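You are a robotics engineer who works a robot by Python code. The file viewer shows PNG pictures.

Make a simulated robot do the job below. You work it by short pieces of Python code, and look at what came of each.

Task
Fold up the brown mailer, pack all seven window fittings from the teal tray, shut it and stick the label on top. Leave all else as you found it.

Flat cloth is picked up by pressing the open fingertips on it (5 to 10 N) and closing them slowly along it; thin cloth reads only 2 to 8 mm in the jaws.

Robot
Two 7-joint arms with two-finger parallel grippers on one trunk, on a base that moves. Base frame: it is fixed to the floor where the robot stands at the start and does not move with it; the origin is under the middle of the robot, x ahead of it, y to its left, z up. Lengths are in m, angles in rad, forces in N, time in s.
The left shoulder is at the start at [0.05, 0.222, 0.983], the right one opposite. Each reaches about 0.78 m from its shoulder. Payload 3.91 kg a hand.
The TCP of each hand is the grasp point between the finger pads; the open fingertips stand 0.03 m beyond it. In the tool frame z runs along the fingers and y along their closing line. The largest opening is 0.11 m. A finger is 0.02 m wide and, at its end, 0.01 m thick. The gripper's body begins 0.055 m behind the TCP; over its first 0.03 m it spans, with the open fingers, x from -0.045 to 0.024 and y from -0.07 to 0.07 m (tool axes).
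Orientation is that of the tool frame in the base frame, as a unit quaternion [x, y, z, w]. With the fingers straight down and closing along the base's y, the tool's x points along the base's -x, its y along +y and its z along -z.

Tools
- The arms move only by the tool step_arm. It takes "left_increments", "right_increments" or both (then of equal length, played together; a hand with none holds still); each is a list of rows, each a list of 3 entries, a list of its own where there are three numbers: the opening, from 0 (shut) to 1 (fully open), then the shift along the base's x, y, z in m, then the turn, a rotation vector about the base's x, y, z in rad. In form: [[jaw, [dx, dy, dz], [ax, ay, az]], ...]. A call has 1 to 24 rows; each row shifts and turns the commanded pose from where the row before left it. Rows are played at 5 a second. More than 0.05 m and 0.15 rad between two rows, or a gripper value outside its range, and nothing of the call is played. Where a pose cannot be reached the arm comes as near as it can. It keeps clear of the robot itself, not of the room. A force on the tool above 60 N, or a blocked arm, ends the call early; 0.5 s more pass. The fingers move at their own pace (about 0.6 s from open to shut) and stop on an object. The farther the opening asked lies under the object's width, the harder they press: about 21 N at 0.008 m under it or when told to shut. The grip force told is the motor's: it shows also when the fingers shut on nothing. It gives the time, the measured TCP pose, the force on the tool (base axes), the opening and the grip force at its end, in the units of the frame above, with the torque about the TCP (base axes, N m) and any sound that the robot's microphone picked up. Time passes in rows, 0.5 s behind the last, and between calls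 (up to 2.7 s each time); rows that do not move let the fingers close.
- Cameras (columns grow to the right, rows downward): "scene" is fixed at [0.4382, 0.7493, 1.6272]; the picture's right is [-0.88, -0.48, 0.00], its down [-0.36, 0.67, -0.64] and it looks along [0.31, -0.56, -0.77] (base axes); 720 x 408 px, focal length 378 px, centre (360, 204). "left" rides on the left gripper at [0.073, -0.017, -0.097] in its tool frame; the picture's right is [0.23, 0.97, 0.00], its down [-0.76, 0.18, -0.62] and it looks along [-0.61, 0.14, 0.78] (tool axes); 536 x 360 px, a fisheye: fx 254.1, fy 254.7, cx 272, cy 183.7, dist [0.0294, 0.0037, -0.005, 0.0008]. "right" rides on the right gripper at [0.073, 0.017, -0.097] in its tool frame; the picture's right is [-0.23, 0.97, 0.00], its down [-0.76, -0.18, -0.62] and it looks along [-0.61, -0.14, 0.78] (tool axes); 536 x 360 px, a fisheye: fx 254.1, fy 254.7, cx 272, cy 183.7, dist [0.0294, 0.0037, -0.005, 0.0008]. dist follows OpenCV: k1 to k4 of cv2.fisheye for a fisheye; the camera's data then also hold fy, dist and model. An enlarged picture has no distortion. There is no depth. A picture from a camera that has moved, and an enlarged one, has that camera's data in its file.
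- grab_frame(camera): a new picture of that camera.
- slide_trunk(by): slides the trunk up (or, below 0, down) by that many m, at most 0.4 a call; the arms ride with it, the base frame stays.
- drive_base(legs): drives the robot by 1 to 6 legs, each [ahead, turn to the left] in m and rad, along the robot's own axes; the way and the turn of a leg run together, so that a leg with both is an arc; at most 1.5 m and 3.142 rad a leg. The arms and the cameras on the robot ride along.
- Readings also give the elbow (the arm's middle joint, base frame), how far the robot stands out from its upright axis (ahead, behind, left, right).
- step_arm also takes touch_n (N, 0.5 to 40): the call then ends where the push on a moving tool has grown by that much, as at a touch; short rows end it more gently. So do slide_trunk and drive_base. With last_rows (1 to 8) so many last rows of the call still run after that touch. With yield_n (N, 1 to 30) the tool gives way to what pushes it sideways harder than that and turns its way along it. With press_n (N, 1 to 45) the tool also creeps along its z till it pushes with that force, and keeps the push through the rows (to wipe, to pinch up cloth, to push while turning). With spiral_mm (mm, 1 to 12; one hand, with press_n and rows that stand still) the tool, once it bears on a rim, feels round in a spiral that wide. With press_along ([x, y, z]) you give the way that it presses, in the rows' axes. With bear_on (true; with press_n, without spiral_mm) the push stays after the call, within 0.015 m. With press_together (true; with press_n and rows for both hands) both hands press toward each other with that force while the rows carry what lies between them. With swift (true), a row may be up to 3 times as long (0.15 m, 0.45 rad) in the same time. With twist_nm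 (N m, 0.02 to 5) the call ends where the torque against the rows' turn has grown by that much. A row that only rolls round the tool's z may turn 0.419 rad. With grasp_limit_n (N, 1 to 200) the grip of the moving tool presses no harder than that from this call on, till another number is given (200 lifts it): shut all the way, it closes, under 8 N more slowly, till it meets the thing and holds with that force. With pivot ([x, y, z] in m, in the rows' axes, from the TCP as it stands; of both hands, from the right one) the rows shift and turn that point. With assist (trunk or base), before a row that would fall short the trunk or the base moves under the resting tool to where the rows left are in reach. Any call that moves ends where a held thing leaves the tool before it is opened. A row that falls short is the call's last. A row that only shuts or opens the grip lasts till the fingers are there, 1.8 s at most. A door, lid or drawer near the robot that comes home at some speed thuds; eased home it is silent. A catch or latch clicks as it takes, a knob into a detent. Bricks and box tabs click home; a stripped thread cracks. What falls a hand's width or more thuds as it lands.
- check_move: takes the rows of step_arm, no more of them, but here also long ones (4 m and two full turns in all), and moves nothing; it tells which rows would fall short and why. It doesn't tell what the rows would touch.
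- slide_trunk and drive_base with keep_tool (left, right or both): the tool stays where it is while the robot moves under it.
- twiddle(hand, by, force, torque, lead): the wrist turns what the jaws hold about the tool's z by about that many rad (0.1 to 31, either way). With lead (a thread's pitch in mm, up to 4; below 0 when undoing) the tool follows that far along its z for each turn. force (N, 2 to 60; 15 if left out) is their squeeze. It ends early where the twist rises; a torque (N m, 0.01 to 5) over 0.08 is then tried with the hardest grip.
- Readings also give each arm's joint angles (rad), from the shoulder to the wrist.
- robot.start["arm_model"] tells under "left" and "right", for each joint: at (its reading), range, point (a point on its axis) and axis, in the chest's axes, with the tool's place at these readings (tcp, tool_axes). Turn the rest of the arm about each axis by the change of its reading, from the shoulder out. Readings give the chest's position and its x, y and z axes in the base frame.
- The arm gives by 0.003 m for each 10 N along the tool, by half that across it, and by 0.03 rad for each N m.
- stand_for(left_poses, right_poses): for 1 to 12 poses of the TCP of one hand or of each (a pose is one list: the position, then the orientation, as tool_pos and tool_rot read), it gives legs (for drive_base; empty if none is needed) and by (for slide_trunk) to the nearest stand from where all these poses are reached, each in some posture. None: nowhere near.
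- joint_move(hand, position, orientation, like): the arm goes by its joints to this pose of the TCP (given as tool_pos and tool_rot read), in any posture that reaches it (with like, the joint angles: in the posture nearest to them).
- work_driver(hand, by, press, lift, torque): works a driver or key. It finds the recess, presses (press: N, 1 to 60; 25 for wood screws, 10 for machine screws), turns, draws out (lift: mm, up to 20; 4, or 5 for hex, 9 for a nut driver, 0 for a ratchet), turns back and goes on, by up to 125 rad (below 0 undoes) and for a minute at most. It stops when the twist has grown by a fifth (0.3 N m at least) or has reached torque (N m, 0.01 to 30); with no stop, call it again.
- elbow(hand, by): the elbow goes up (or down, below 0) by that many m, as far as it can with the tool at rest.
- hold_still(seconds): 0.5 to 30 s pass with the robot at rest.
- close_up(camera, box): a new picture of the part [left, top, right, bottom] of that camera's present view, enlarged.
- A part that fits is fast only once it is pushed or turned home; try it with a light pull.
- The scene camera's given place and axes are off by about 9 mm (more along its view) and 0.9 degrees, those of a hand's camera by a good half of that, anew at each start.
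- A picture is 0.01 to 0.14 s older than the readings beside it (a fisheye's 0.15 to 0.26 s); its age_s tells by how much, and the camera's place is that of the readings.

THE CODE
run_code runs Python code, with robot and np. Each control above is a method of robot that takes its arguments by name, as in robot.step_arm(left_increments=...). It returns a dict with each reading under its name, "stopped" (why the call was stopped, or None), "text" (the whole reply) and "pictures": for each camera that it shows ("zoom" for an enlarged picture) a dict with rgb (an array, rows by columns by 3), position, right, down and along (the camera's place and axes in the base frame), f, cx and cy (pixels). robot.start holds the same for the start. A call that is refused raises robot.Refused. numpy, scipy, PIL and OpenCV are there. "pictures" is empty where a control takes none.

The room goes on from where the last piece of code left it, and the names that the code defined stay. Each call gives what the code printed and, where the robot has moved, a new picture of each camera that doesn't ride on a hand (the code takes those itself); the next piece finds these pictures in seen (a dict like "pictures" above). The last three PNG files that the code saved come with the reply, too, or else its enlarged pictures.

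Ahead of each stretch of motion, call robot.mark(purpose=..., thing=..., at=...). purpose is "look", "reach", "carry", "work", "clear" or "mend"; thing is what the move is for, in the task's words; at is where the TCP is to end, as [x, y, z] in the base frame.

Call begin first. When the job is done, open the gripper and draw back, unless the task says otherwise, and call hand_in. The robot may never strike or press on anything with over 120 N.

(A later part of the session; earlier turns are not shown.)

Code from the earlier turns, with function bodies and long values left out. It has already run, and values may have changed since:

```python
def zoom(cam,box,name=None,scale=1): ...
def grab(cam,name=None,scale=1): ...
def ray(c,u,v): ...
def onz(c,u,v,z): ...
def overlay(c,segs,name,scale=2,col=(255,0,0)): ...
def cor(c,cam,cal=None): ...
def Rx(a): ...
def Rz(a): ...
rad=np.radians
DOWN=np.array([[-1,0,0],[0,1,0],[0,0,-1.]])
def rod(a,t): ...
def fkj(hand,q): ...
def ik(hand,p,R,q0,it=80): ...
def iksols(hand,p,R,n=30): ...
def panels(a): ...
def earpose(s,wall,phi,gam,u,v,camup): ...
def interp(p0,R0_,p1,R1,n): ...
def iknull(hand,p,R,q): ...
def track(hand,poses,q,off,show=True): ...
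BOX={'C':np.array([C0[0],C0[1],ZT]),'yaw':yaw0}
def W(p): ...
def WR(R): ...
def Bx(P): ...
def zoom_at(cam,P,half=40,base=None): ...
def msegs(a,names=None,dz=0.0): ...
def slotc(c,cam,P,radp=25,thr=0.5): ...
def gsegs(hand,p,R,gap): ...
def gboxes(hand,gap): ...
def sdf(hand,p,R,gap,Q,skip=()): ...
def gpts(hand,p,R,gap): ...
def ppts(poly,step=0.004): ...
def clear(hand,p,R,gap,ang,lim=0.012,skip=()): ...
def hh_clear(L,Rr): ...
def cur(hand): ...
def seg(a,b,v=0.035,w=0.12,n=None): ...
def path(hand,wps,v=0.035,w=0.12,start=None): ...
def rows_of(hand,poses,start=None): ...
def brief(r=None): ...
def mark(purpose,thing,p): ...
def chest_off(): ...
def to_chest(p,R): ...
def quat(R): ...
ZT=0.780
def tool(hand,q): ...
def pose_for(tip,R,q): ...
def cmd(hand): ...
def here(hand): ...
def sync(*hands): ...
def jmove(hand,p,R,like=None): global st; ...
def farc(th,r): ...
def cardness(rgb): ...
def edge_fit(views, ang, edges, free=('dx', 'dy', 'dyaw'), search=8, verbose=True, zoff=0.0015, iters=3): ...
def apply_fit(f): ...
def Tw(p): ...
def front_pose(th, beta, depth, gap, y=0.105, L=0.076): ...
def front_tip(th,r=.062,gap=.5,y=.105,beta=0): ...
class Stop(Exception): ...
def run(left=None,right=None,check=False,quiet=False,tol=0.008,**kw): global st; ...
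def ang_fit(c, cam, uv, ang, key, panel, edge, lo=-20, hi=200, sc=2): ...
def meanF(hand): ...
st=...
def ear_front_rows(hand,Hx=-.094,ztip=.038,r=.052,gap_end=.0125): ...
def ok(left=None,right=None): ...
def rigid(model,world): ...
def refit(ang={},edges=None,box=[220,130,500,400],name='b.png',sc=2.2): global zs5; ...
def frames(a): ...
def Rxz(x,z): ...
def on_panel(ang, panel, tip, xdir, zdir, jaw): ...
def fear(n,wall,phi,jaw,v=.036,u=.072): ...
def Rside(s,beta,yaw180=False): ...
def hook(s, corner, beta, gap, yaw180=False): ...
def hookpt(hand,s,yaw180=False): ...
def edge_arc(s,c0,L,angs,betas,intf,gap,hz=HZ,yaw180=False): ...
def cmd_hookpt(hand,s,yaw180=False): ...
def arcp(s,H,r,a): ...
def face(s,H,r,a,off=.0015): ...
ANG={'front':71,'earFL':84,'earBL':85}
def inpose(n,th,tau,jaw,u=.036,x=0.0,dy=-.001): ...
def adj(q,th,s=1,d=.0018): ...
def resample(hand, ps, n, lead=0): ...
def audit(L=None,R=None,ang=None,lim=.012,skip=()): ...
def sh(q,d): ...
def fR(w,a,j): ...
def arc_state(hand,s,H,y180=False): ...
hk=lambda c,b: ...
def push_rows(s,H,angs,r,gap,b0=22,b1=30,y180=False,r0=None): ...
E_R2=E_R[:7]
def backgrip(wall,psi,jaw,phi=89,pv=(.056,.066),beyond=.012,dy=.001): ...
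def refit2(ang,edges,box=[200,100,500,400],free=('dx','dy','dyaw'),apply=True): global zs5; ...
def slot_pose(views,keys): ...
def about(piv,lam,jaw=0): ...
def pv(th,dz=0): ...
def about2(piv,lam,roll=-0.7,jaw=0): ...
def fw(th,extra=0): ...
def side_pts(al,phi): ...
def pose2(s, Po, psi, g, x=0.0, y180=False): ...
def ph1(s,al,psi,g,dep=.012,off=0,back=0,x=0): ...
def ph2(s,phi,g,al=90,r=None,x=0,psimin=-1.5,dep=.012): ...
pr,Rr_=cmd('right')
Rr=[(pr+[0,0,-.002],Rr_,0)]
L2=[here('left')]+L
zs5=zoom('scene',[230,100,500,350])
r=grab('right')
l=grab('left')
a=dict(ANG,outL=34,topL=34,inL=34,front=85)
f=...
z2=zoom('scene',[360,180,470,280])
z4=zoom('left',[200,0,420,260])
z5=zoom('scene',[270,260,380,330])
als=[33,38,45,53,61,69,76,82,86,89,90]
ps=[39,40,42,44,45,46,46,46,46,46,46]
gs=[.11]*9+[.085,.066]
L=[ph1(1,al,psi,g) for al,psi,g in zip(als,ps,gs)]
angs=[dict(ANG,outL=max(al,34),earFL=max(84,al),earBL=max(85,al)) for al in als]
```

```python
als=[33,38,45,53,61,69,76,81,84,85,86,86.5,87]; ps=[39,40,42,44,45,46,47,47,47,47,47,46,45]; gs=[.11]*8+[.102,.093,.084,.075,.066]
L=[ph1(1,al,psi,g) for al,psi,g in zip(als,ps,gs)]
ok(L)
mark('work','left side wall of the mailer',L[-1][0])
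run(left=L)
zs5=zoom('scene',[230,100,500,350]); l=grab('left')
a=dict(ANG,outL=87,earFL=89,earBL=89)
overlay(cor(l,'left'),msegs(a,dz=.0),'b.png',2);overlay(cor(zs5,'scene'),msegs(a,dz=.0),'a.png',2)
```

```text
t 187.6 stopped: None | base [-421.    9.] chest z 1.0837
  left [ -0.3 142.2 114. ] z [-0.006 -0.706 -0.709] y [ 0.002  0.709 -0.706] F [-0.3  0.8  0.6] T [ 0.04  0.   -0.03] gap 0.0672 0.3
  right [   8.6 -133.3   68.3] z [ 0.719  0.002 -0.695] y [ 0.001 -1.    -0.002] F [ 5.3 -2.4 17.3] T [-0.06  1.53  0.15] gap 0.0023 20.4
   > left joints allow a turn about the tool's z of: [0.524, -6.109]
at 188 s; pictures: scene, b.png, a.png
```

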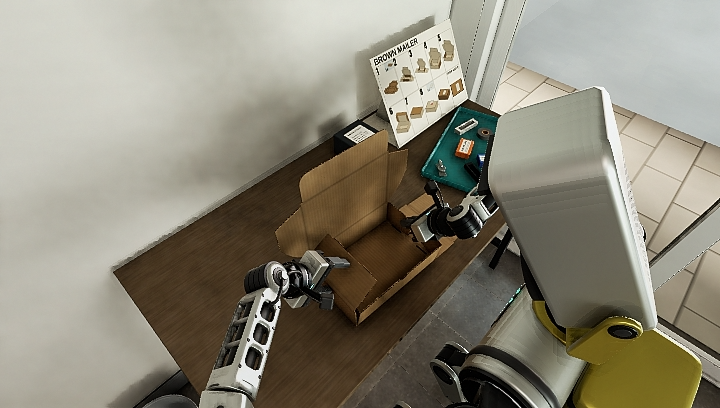

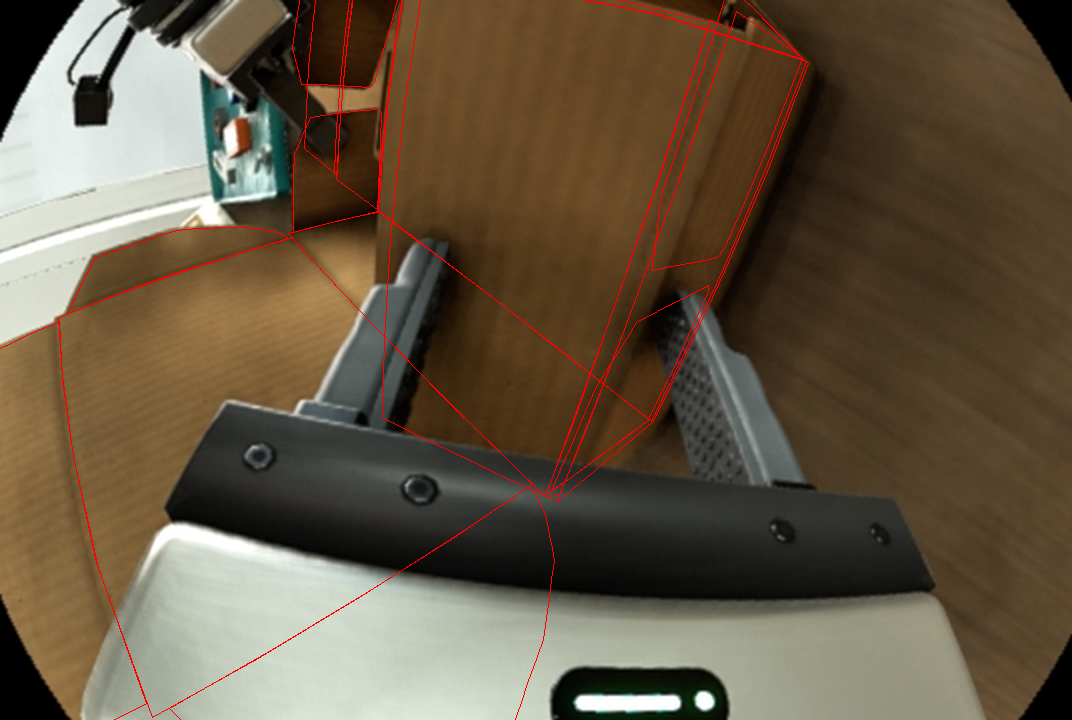

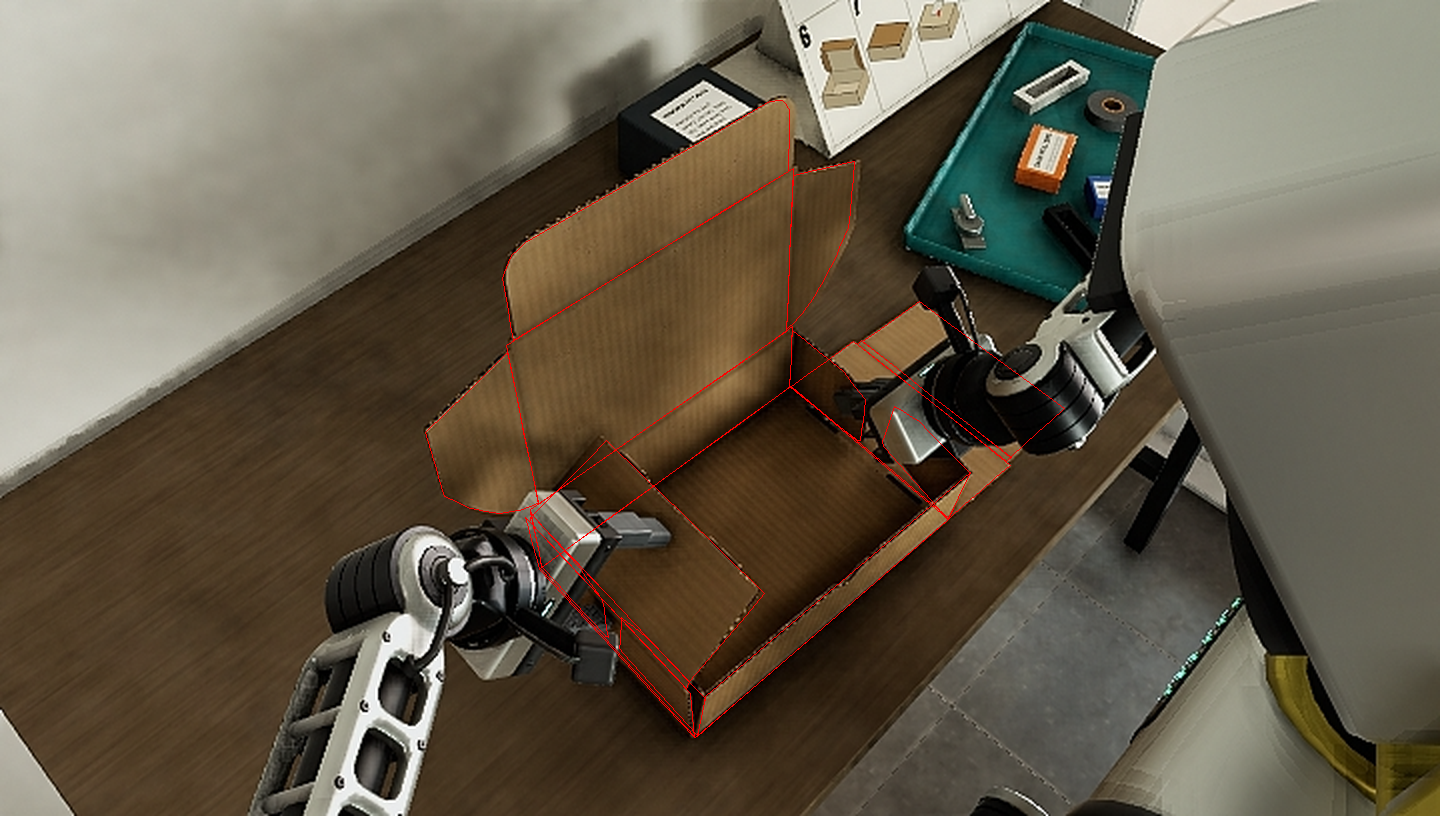

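```python
L=[];angs=[]
for phi in(155,165,175,185,195):
    P,r_,psi=ph2(1,phi,.066,al=89); P=(P[0],P[1],.066/.11); L.append(P); angs.append(dict(ANG,outL=89,earFL=89,earBL=89,topL=(phi-89)/2,inL=(phi-89)/2)); print(phi,np.round(P[0]*1000,1),round(r_*1000,1),round(psi,1))
for phi in(206,217,228,238,247,254,260):
    P,r_,psi=ph2(1,phi,0,al=89.5,r=.058); L.append(P); angs.append(dict(ANG,outL=89.5,earFL=89.5,earBL=89.5,topL=(phi-89.5)/2,inL=(phi-89.5)/2)); print(phi,np.round(P[0]*1000,1),round(P[2]*110,1),round(psi,1))
audit(L,None,angs,lim=.010,skip=('outL','topL','inL','earFL','earBL')); ok(L)
mark('work','left inner wall of the mailer',L[-1][0])
run(left=L)
zs5=zoom('scene',[230,100,500,350]); l=grab('left'); r=grab('right')
a=angs[-1]
overlay(cor(l,'left'),msegs(a,dz=.0),'b.png',2);overlay(cor(zs5,'scene'),msegs(a,dz=.0),'a.png',2)
```

```text
155 [  0.  133.3 112.5] 53.0 38.2
165 [  0.  126.7 110.8] 54.8 29.5
175 [  0.  120.2 108.1] 56.9 20.3
185 [  0.  113.9 104.1] 59.2 10.9
195 [  0.  108.2  99.1] 61.7 1.0
206 [  0.  110.   90.4] 59.9 -1.5
217 [  0.  112.8  80.2] 54.9 -1.5
228 [  0.  116.4  71.2] 48.0 -1.5
238 [  0.  120.4  64.3] 40.5 -1.5
247 [  0.  124.4  59.3] 32.8 -1.5
254 [  0.  127.7  56.4] 26.3 -1.5
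260 [  0.  130.6  54.4] 20.5 -1.5
 hands: 126mm Lrail-Rrail row 5
Traceback (most recent call last):
  File "code94", line 8, in <module>
    run(left=L)
    ~~~^^^^^^^^
  File "code32", line 19, in run
    st=robot.step_arm(**args,**kw); LOG.append((args,kw,st['text'])); bad=None
Refused: row 2 steps farther than a row can; nothing moved
at 188 s; pictures: scene
```

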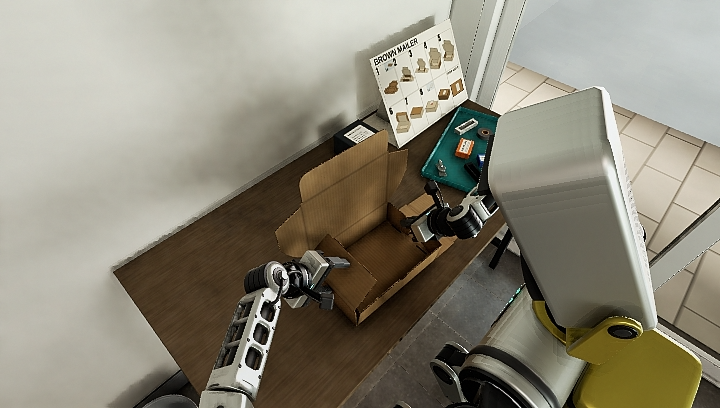

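```python
L=[]
for phi in(153,160,167,174,181,188,195):
    P,r_,psi=ph2(1,phi,.066,al=89); L.append((P[0],P[1],.066/.11))
for phi in(206,217,228,238,247,254,260):
    P,r_,psi=ph2(1,phi,0,al=89.5,r=.058); L.append(P)
ok(L)
mark('work','left inner wall of the mailer',L[-1][0])
run(left=L)
zs5=zoom('scene',[230,100,500,350]); l=grab('left'); r=grab('right')
a=angs[-1]
overlay(cor(l,'left'),msegs(a,dz=.0),'b.png',2);overlay(cor(zs5,'scene'),msegs(a,dz=.0),'a.png',2)
z3=zoom('right',[0,100,130,360],'c.png',1.5)
```

```text
t 190.6 stopped: None | base [-420.    9.] chest z 1.0799
  left [ -0.7 127.6  62.1] z [ 0.002  0.011 -1.   ] y [0.005 1.    0.011] F [-0.7 -3.1 14.5] T [-0.51  0.14 -0.12] gap 0.0249 14.1
  right [   7.6 -134.4   66.9] z [ 0.725 -0.    -0.689] y [-0.003 -1.    -0.003] F [ 5.4 -0.8 14.9] T [-0.1   1.25 -0.04] gap 0.0023 20.7
   > left joints allow a turn about the tool's z of: [1.047, -5.061]
Traceback (most recent call last):
  File "code95", line 8, in <module>
    run(left=L)
    ~~~^^^^^^^^
  File "code32", line 26, in run
    if bad: brief(); raise Stop(bad)
                     ^^^^^^^^^^^^^^^
Stop: left is 8 mm, 0.02 rad off its aim
at 191 s; pictures: scene
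```

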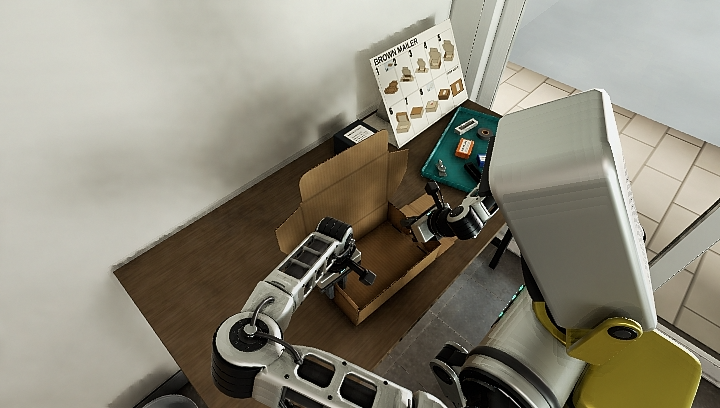

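```python
print(st['text'])
zs5=zoom('scene',[290,230,390,330],'a.png',1.4); l=grab('left'); r=grab('right')
a=dict(ANG,outL=91,earFL=90,earBL=90,topL=81,inL=81)
overlay(cor(l,'left'),msegs(a,dz=.0),'b.png',2)
z3=zoom('right',[0,120,130,340],'c.png',1.5)
```

```text
time_s: 190.6
left_tool_pos: [0.6804, 0.3825, 0.8421]
left_tool_rot: [0.167, 0.986, 0.005, 0.002]
left_ft_force: [-1.7, -2.7, 14.5]
left_wrist_torque: [-0.44, 0.3, -0.12]
left_finger_gap: 0.0249
left_grasp_force: 14.1
left_joint angles: [1.74, 0.475, -1.95, 1.758, -1.477, 1.26, -1.97]
left_elbow: [0.6387, 0.6486, 1.1207]
right_tool_pos: [0.6033, 0.132, 0.8469]
right_tool_rot: [0.906, -0.153, 0.389, 0.064]
right_ft_force: [4.9, -2.5, 14.9]
right_wrist_torque: [0.31, 1.21, -0.04]
right_finger_gap: 0.0023
right_grasp_force: 20.7
right_joint angles: [1.504, 0.867, -1.946, 2.353, -2.731, 1.412, 1.791]
right_elbow: [0.3732, -0.0815, 1.0601]
left joints allow a turn about the tool's z of: [1.047, -5.061]
trunk travel left (down, up): [-0.324, 0.158]
robot x, y, heading: [0.2449, 0.4066, -0.264]
stands out: [0.474, 0.293, 0.408, 0.504]
chest position: [0.2433, 0.4068, 1.0799]
chest axes: [[0.9645, -0.2639, 0.0014], [0.2639, 0.9646, 0.0002], [-0.0014, 0.0002, 1.0]]
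at 191 s; pictures: a.png, b.png, c.png
```

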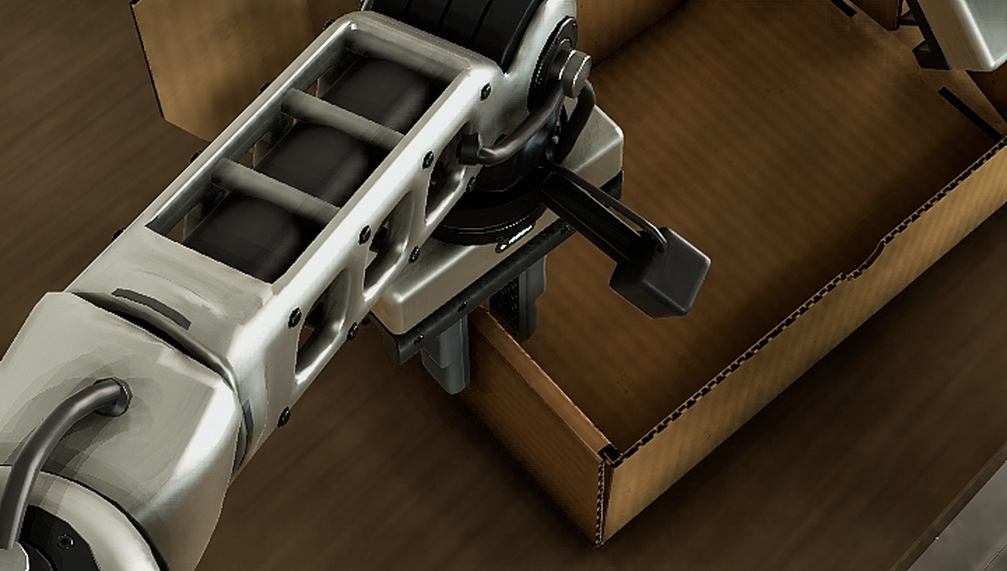

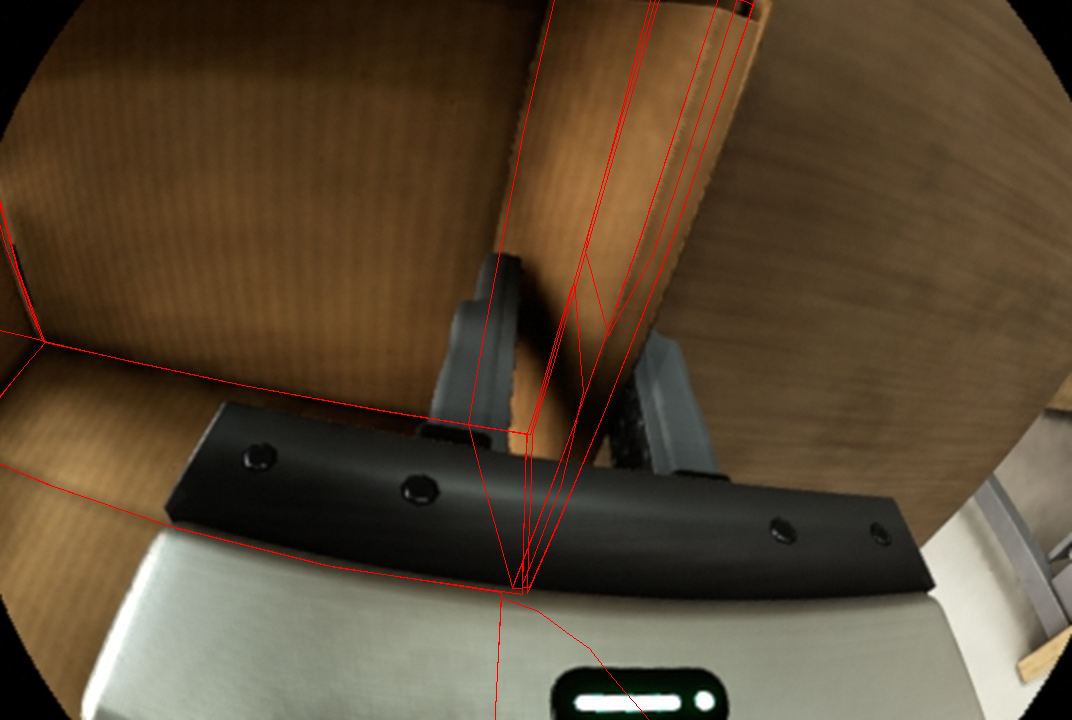

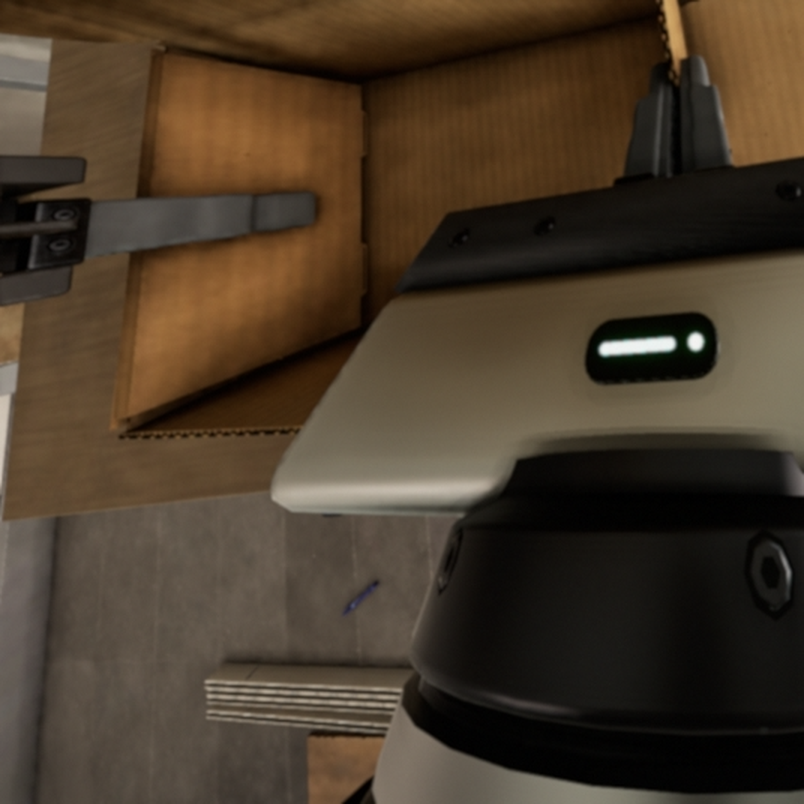

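```python
def sq(s,y,z,psi,g,x=0,y180=False): return (np.array([x,s*y,z]),Rx(-s*rad(psi))@(Rz(np.pi)@DOWN if y180 else DOWN),g/.11)
L=[sq(1,.1295,.060,0,.0205),sq(1,.130,.063,1.5,.0205),sq(1,.132,.0635,2.5,.016),sq(1,.1335,.064,2.5,.012),sq(1,.135,.064,2,.008),sq(1,.1355,.064,1,.004),sq(1,.1355,.064,0,0),sq(1,.1355,.064,0,0),sq(1,.1355,.064,0,0)]
mark('work','left inner wall of the mailer',L[-1][0])
run(left=L,tol=.015)
l=grab('left'); a=dict(ANG,outL=90,earFL=90,earBL=90,topL=90,inL=90)
overlay(cor(l,'left'),msegs(a,dz=.0),'b.png',2)
z3=zoom('right',[0,150,110,320],'c.png',1.5)
```

```text
t 192.5 stopped: None | base [-421.    9.] chest z 1.0811
  left [ -2.5 133.7  63.9] z [-0.004 -0.023 -1.   ] y [ 0.007  1.    -0.023] F [-2.  -8.6  1.2] T [-0.52  0.12  0.01] gap 0.0222 20.5
  right [   7.7 -133.4   67.3] z [ 0.724  0.003 -0.689] y [-0.002 -1.    -0.007] F [ 2.4  2.6 15.3] T [ 0.04  1.21 -0.04] gap 0.0023 21.3
   > left_mean force: [-4.96, -7.67, -0.11]
   > right_mean force: [4.43, 2.26, 15.49]
   > left joints allow a turn about the tool's z of: [0.873, -5.236]
at 193 s; pictures: scene, b.png, c.png
```

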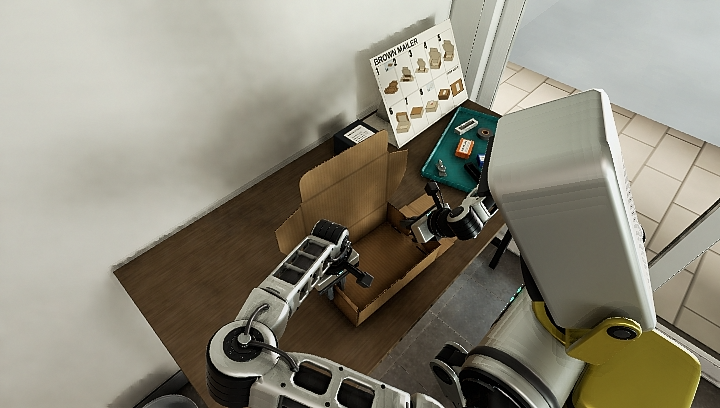

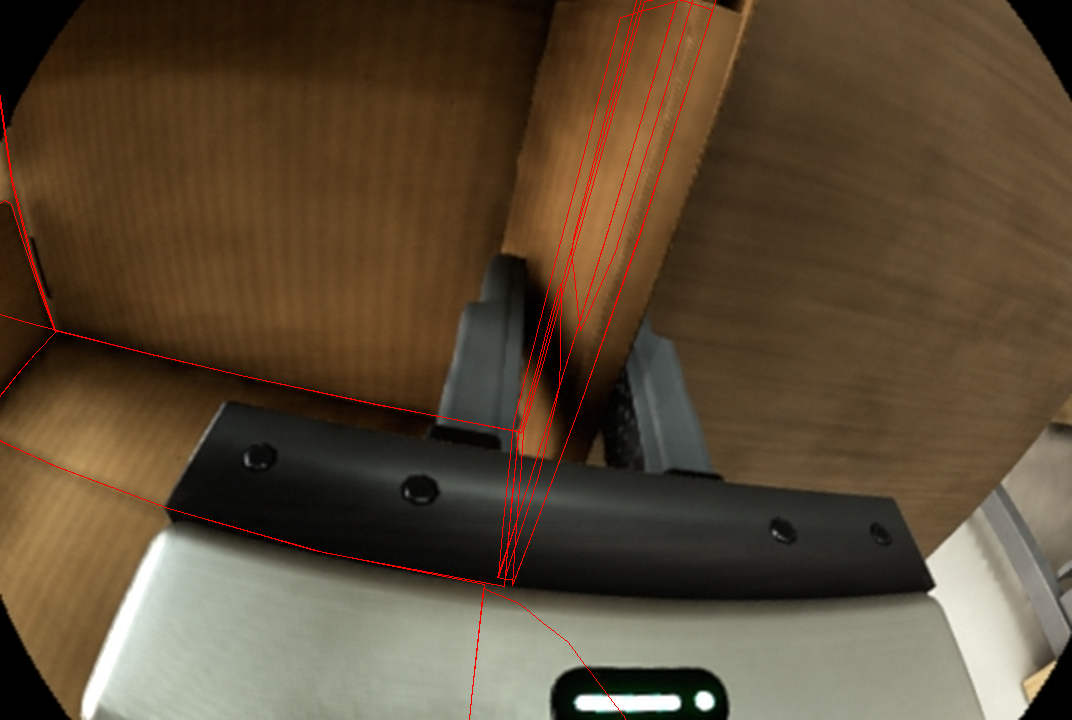

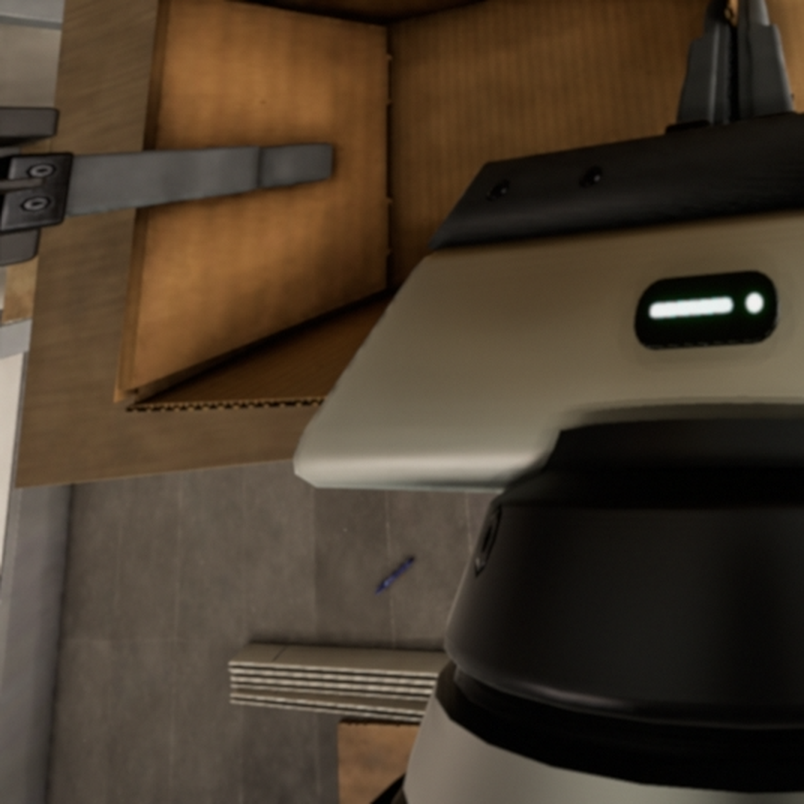

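```python
zs5=zoom('scene',[230,100,500,350]); r=grab('right')
f=edge_fit([(zs5,'scene'),(r,'right')],dict(ANG),E_R2+[('outR',0),('outR',2)],free=('dx','dy','dyaw','lid'),search=7)
z5=zoom('scene',[335,285,385,330],'a.png',1.6)
z4=zoom('left',[270,0,420,90],'b.png',1.6)
z3=zoom('right',[0,180,80,290],'c.png',1.6)
print(z5['rgb'].shape,z4['rgb'].shape,z3['rgb'].shape)
```

```text
{'dx': -0.72, 'dy': -0.15, 'dyaw': -0.25, 'lid': -0.26} n 127 med|r| 0.4
(408, 720, 3) (536, 536, 3) (536, 536, 3)
at 193 s; pictures: a.png, b.png, c.png
```

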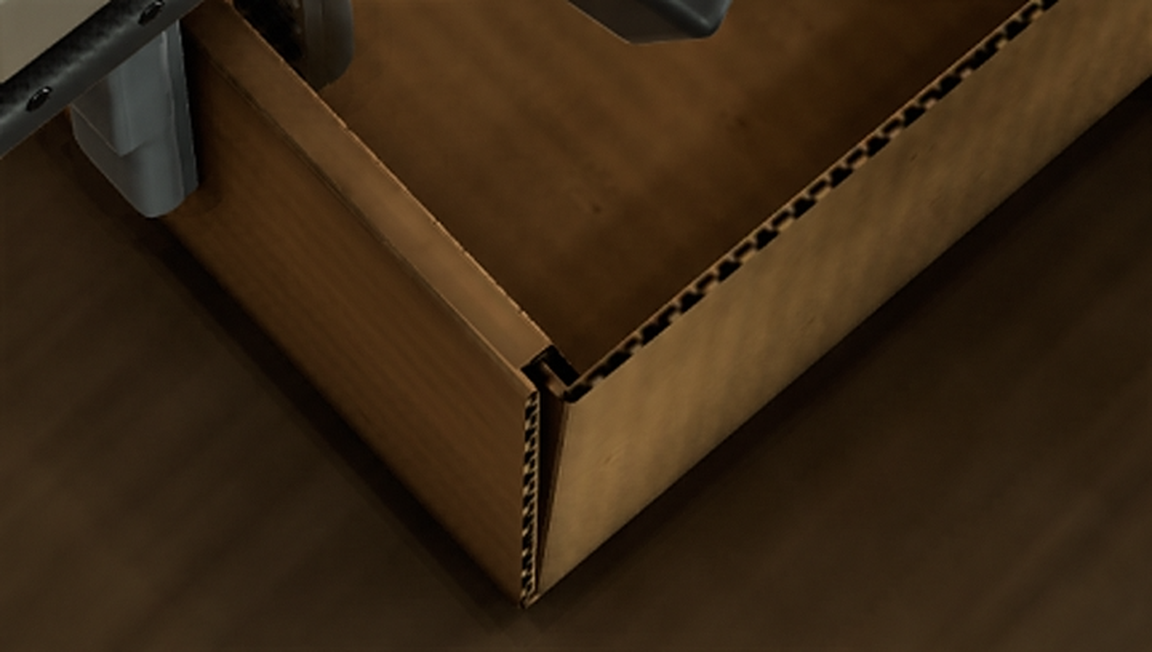

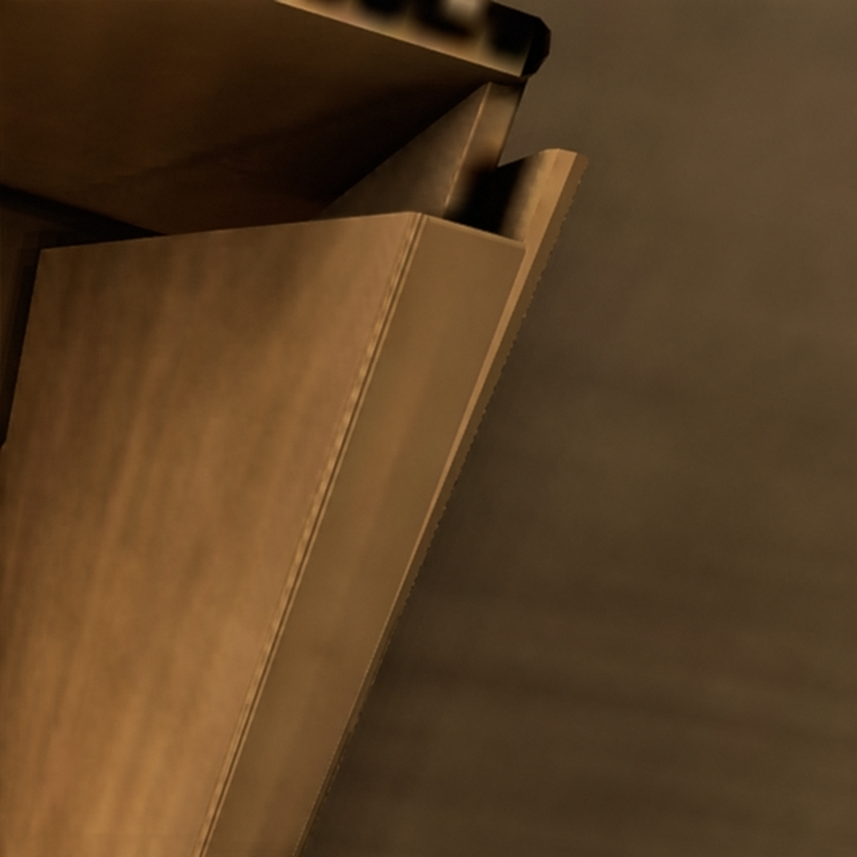

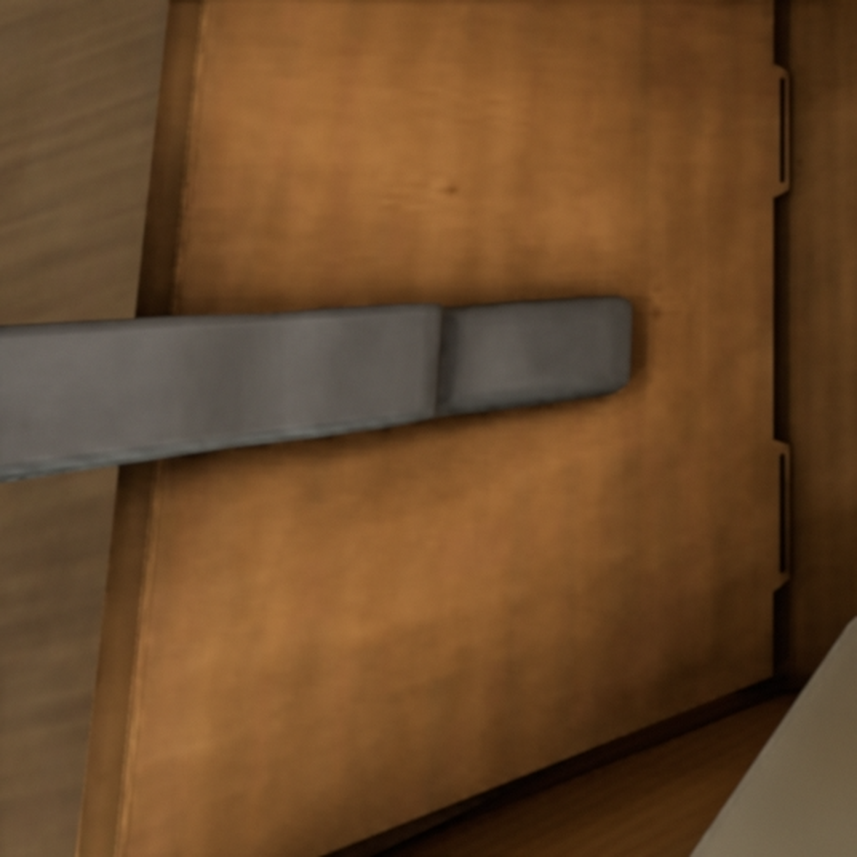

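```python
c3=cor(z3,'right'); c4=cor(z4,'left'); c5=cor(z5,'scene')
for u,v in((790,72),(790,190),(790,447),(790,580)):
    print('tab',np.round(Bx(onz(c3,u/1.6,v/1.6,ZT+.003))*1000,1))
def onx(c,u,v,x):
    o,d=ray(c,u,v); o=Bx(o); d=Rz(-BOX['yaw'])@d; return o+d*(x-o[0])/d[0]
try:
  for n,(u,v),x in(('strip inner corner',(418,212),-.086),('strip outer corner',(524,242),-.086),('outer top in',(548,149),-.0905),('outer top out',(588,155),-.0905),('inner bottom',(40,250),-.0833),('ear top root in',(488,84),-.0895),('front wall corner',(530,75),-.094)):
    print(n,np.round(onx(c4,u/1.6,v/1.6,x)*1000,1))
  for n,(u,v),x in(('strip inner corner',(551,346),-.086),('strip outer',(522,368),-.086),('outer top',(532,394),-.0905),('outer bottom',(526,600),-.0905)):
    print('scene',n,np.round(onx(c5,u/1.6,v/1.6,x)*1000,1))
except Exception as e: print(e)
```

```text
tab [ 64.2 112.5   3. ]
tab [ 33.  112.8   3. ]
tab [-30.9 113.3   3. ]
tab [-61.8 113.6   3. ]
strip inner corner [-86.  133.9  88.9]
strip outer corner [-86.  139.9  89.8]
outer top in [-90.5 140.7  84.9]
outer top out [-90.5 142.5  86.4]
inner bottom [-83.3 112.7   9.8]
ear top root in [-89.5 132.5  99.1]
front wall corner [-94.  139.7  79.7]
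scene strip inner corner [-86.  131.6  76. ]
scene strip outer [-86.  137.4  76.8]
scene outer top [-90.5 139.4  78.1]
scene outer bottom [-90.5 139.7   2.8]
at 193 s; pictures: none, as the robot has not moved
```

```python
def sq2(s,Po,psi,g,x=0,jaw=0,y180=False):
    P=pose2(s,np.array(Po),psi,g,x,y180); return (P[0],P[1],jaw)
L=[sq2(1,[.1405,.0335],psi,.018,-.001) for psi in(2.5,4.5,6.5,8,8,8)]
print(L[-1][0]*1000)
mark('work','left inner wall of the mailer',L[-1][0])
run(left=L,tol=.015)
z3=zoom('right',[0,150,110,320],'c.png',1.5); z4=zoom('left',[240,0,420,200],'b.png',1.6)
```

```text
[ -1.     135.7628  64.4606]
t 193.8 stopped: None | base [-421.    9.] chest z 1.0833
  left [ -1.  139.5  63.6] z [-0.002 -0.134 -0.991] y [ 0.004  0.991 -0.134] F [0.  1.8 0.5] T [ 0.08 -0.11 -0.03] gap 0.0155 21.3
  right [   7.6 -133.6   67.3] z [ 0.726  0.003 -0.688] y [-0.    -1.    -0.004] F [ 1.7  1.1 16.2] T [0.02 1.19 0.02] gap 0.0023 20.5
   > left_mean force: [1.47, 2.77, 0.2]
   > right_mean force: [2.71, 0.59, 15.92]
   > left joints allow a turn about the tool's z of: [0.873, -5.236]
at 194 s; pictures: scene, c.png, b.png
```

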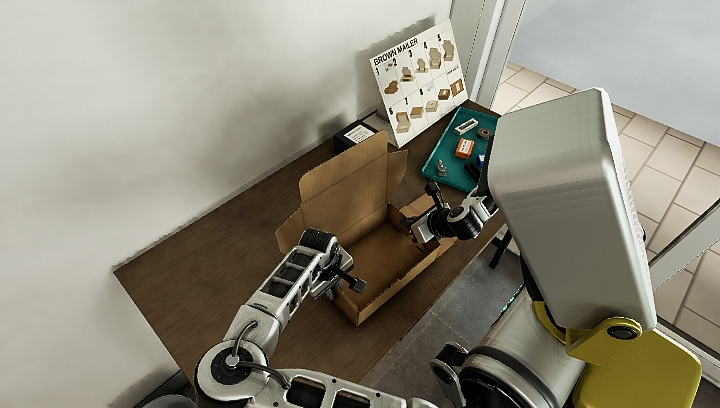

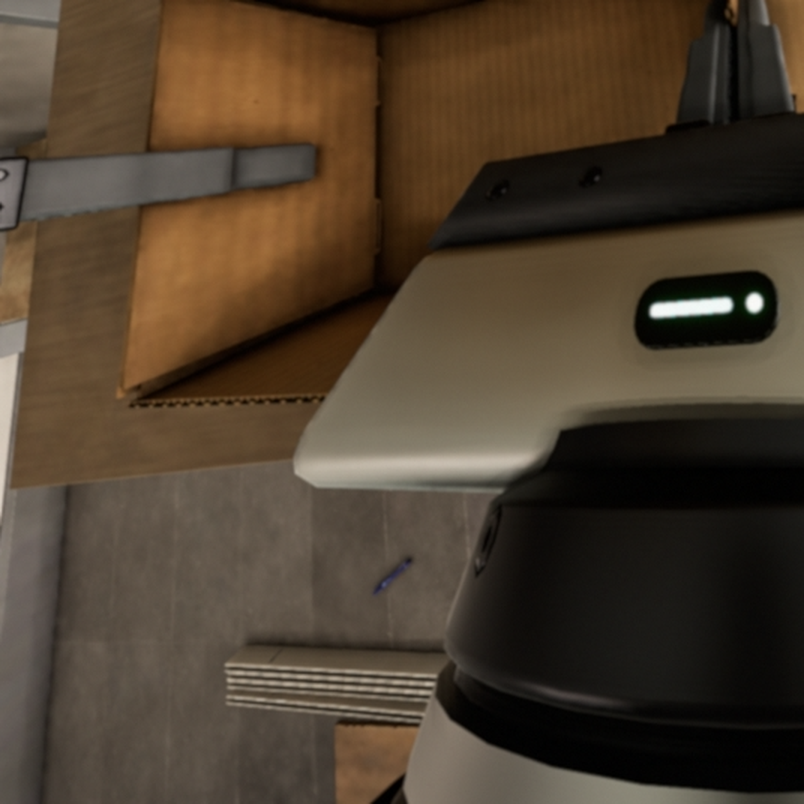

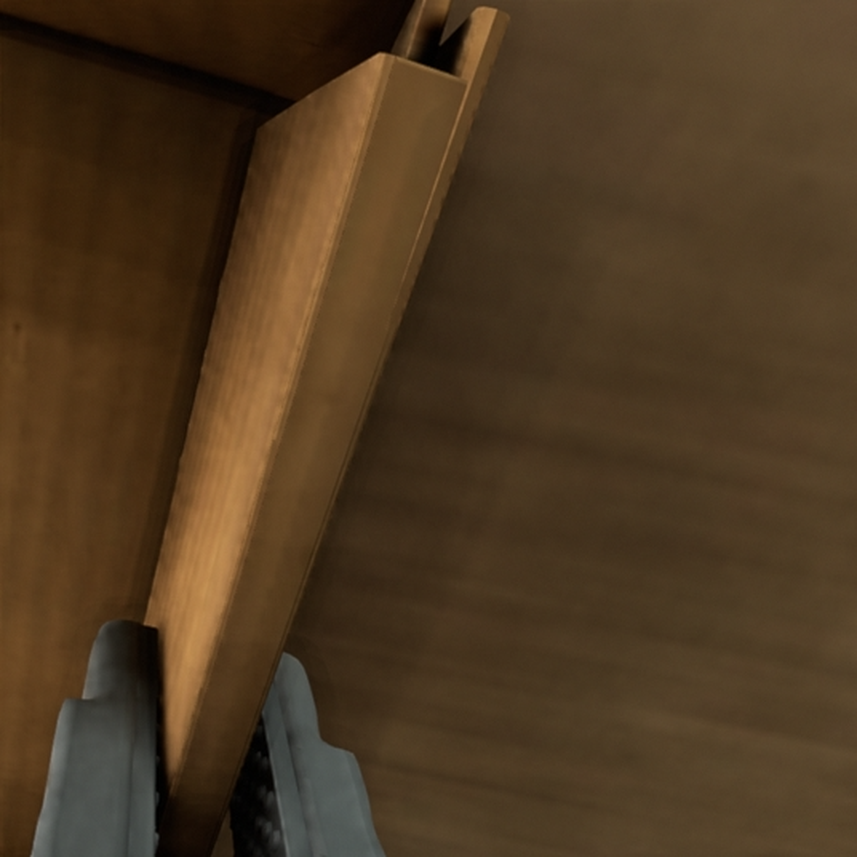

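```python
z3=zoom('right',[20,200,80,280],'c.png',1.6); c3=cor(z3,'right')
S_=[[W([x,y,.003]) for x in(-.065,-.03)] for y in(.110,.120,.1295,.134)]+[[W([x,y,.003]) for x in(.03,.065)] for y in(.110,.120,.1295,.134)]
overlay(c3,S_,'b.png',1.6)
```

```text
at 194 s; pictures: c.png, b.png
```

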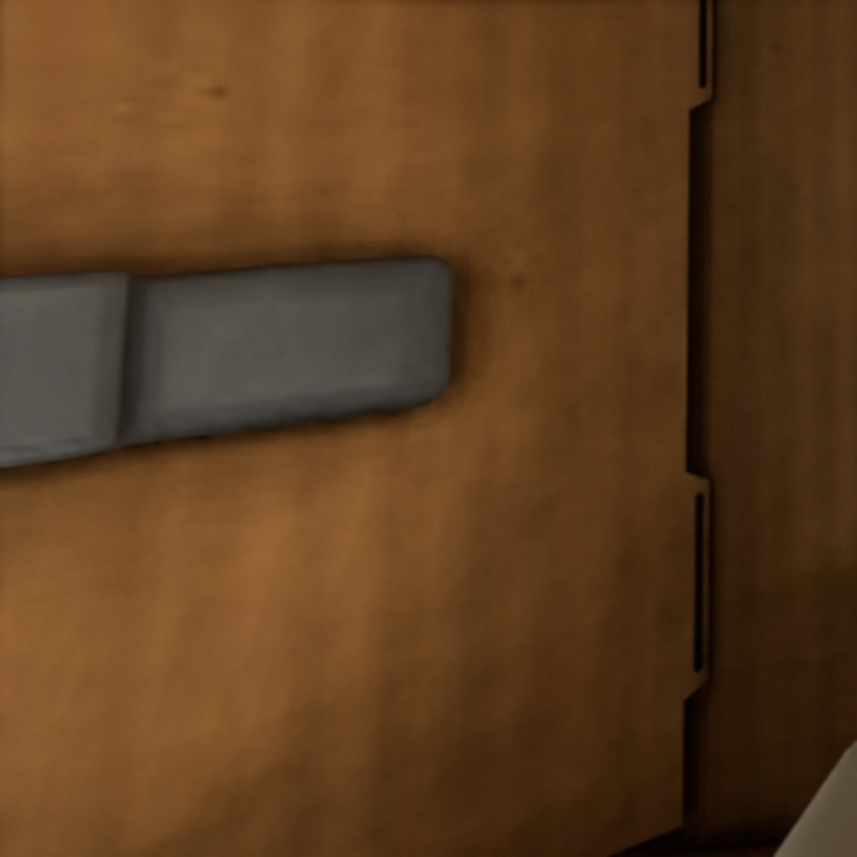

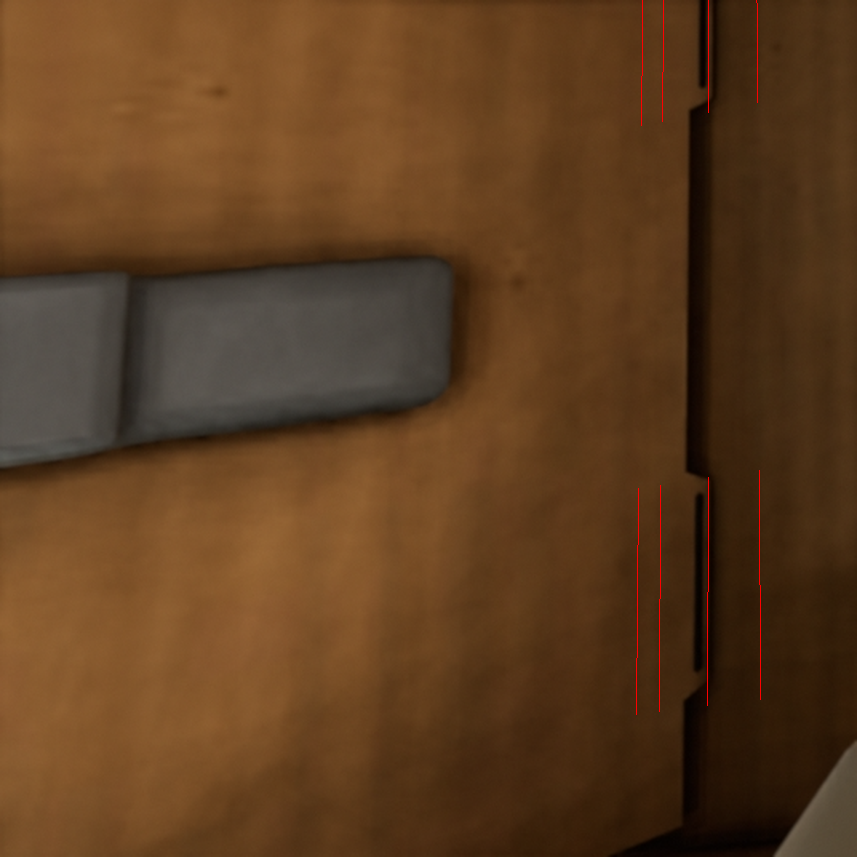

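```python
c4=cor(z4,'left')
for n,(u,v),z in(('strip inner',(385,55),.083),('strip outer',(463,78),.082),('outer top out',(510,16),.080),('outer top out2',(400,330),.080),('strip inner2',(250,520),.083),('ear in',(417,3),.075),('ear out',(447,12),.075),('inner bottom',(259,128),.006),('inner bottom2',(150,600),.006)):
    print(n,np.round(Bx(onz(c4,u/1.6,v/1.6,ZT+z))*1000,1))
zs5=zoom('scene',[230,100,500,350]); r=grab('right')
f=edge_fit([(zs5,'scene'),(r,'right')],dict(ANG),E_R2+[('outR',0),('outR',2)],free=('dx','dy','dyaw','lid'),search=7)
z5=zoom('scene',[335,285,385,330]); overlay(cor(z5,'scene'),msegs(dict(ANG,outL=90,topL=90,inL=90,earFL=90,earBL=90),['outL','topL','front','earFL']),'a.png',1.6)
```

```text
strip inner [-86.9 135.4  83. ]
strip outer [-87.  141.7  82. ]
outer top out [-91.3 143.8  80. ]
outer top out2 [-70.  143.9  80. ]
strip inner2 [-50.8 135.4  83. ]
ear in [-91.3 137.   75. ]
ear out [-91.3 139.5  75. ]
inner bottom [-83.9 122.9   6. ]
inner bottom2 [ -4.7 122.6   6. ]
{'dx': -1.46, 'dy': 0.78, 'dyaw': -0.27, 'lid': -0.44} n 124 med|r| 0.35
at 194 s; pictures: a.png
```

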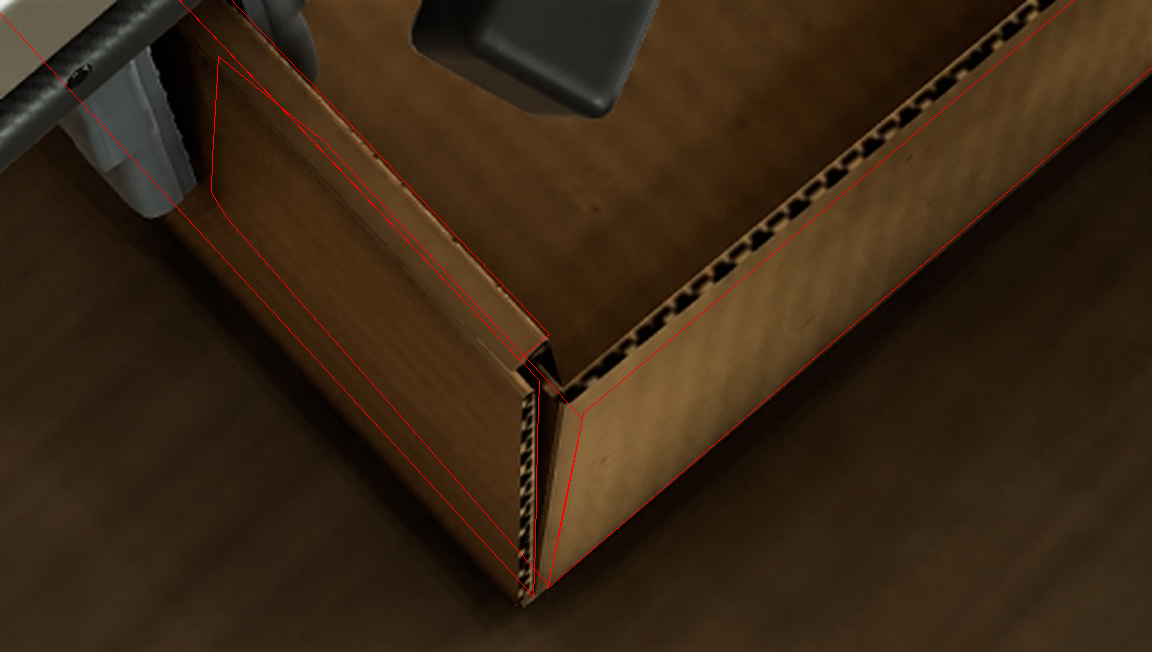

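```python
apply_fit(f); YO=.0019; ANG.update(front=89,outL=89,topL=75,inL=96,earFL=90,earBL=90)
def sq3(s,zt,psi,g,jaw=None,ridge=.1405,x=0,yo=0,y180=False):
    # outer pad passes through the ridge (psi<=0); zt: height of the fingertips
    Po=np.array([ridge+yo+(.081-zt)*np.tan(rad(max(-psi,0))),zt]); P=pose2(s,Po,psi,g,x,y180); return (P[0],P[1],P[2] if jaw is None else jaw)
L=[sq3(1,.0335,5,.021,yo=YO+.001),sq3(1,.031,0,.026,yo=YO+.0015),sq3(1,.022,-3,.030,yo=YO+.0015),sq3(1,.014,-5,.030,yo=YO+.0015),
   sq3(1,.0135,-5,.025,.018/.11,yo=YO),sq3(1,.0135,-5,.022,.010/.11,yo=YO),sq3(1,.0135,-4,.018,0,yo=YO),sq3(1,.0135,-2.5,.014,0,yo=YO),sq3(1,.0135,-1,.011,0,yo=YO),sq3(1,.0135,0,.010,0,yo=YO),sq3(1,.0135,0,.010,0,yo=YO),sq3(1,.0135,0,.010,0,yo=YO)]
for P in L: print(np.round(P[0]*1000,1),round(P[2]*110,1))
audit(L,None,ANG,lim=.006,skip=('earFL','earBL','outL','inL')); ok(L)
mark('work','left inner wall of the mailer',L[-1][0])
run(left=L,tol=.015)
z3=zoom('right',[20,200,80,280]); overlay(cor(z3,'right'),S_,'c.png',1.4); z4=zoom('left',[240,0,420,200],'b.png',1.6)
```

```text
[  0.  135.6  64.3] 21.0
[  0.  130.9  61. ] 26.0
[  0.  130.4  51.2] 30.0
[  0.  132.2  42.6] 30.0
[  0.  133.2  42.3] 18.0
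[  0.  134.7  42.4] 10.0
[  0.  136.   42.8] 0
[  0.  137.   43.2] 0
[  0.  137.6  43.4] 0
[  0.  137.4  43.5] 0
[  0.  137.4  43.5] 0
[  0.  137.4  43.5] 0
 row 0 L ['topL:fing:6'] R []
 row 1 L ['topL:fing:3'] R []
 row 2 L ['topL:fing:3'] R []
 row 3 L ['topL:car:2'] R []
 row 4 L ['topL:fing:-2'] R []
 row 5 L ['topL:car:-2'] R []
 row 6 L ['topL:car:-3'] R []
 row 7 L ['topL:car:-3'] R []
 row 8 L ['topL:fing:-2'] R []
 row 9 L ['topL:fing:-3'] R []
 row 10 L ['topL:fing:-3'] R []
 row 11 L ['topL:fing:-3'] R []
 hands: 144mm Lbody-Rrail row 3
t 196.3 stopped: None | base [-419.    7.] chest z 1.0833
  left [ -1.  137.8  44.2] z [-0.002  0.002 -1.   ] y [0.003 1.    0.002] F [-1.2 -4.4 -1.2] T [-0.    0.07  0.12] gap 0.0091 21.1
  right [   9.4 -134.7   67.3] z [ 0.726  0.007 -0.688] y [ 0.006 -1.    -0.004] F [ 1.6  1.  16.7] T [-0.02  1.19  0.03] gap 0.0023 21.2
   > left_mean force: [-1.95, -3.86, -0.75]
   > right_mean force: [2.33, 1.04, 15.79]
   > left joints allow a turn about the tool's z of: [0.873, -5.061]
at 196 s; pictures: scene, c.png, b.png
```

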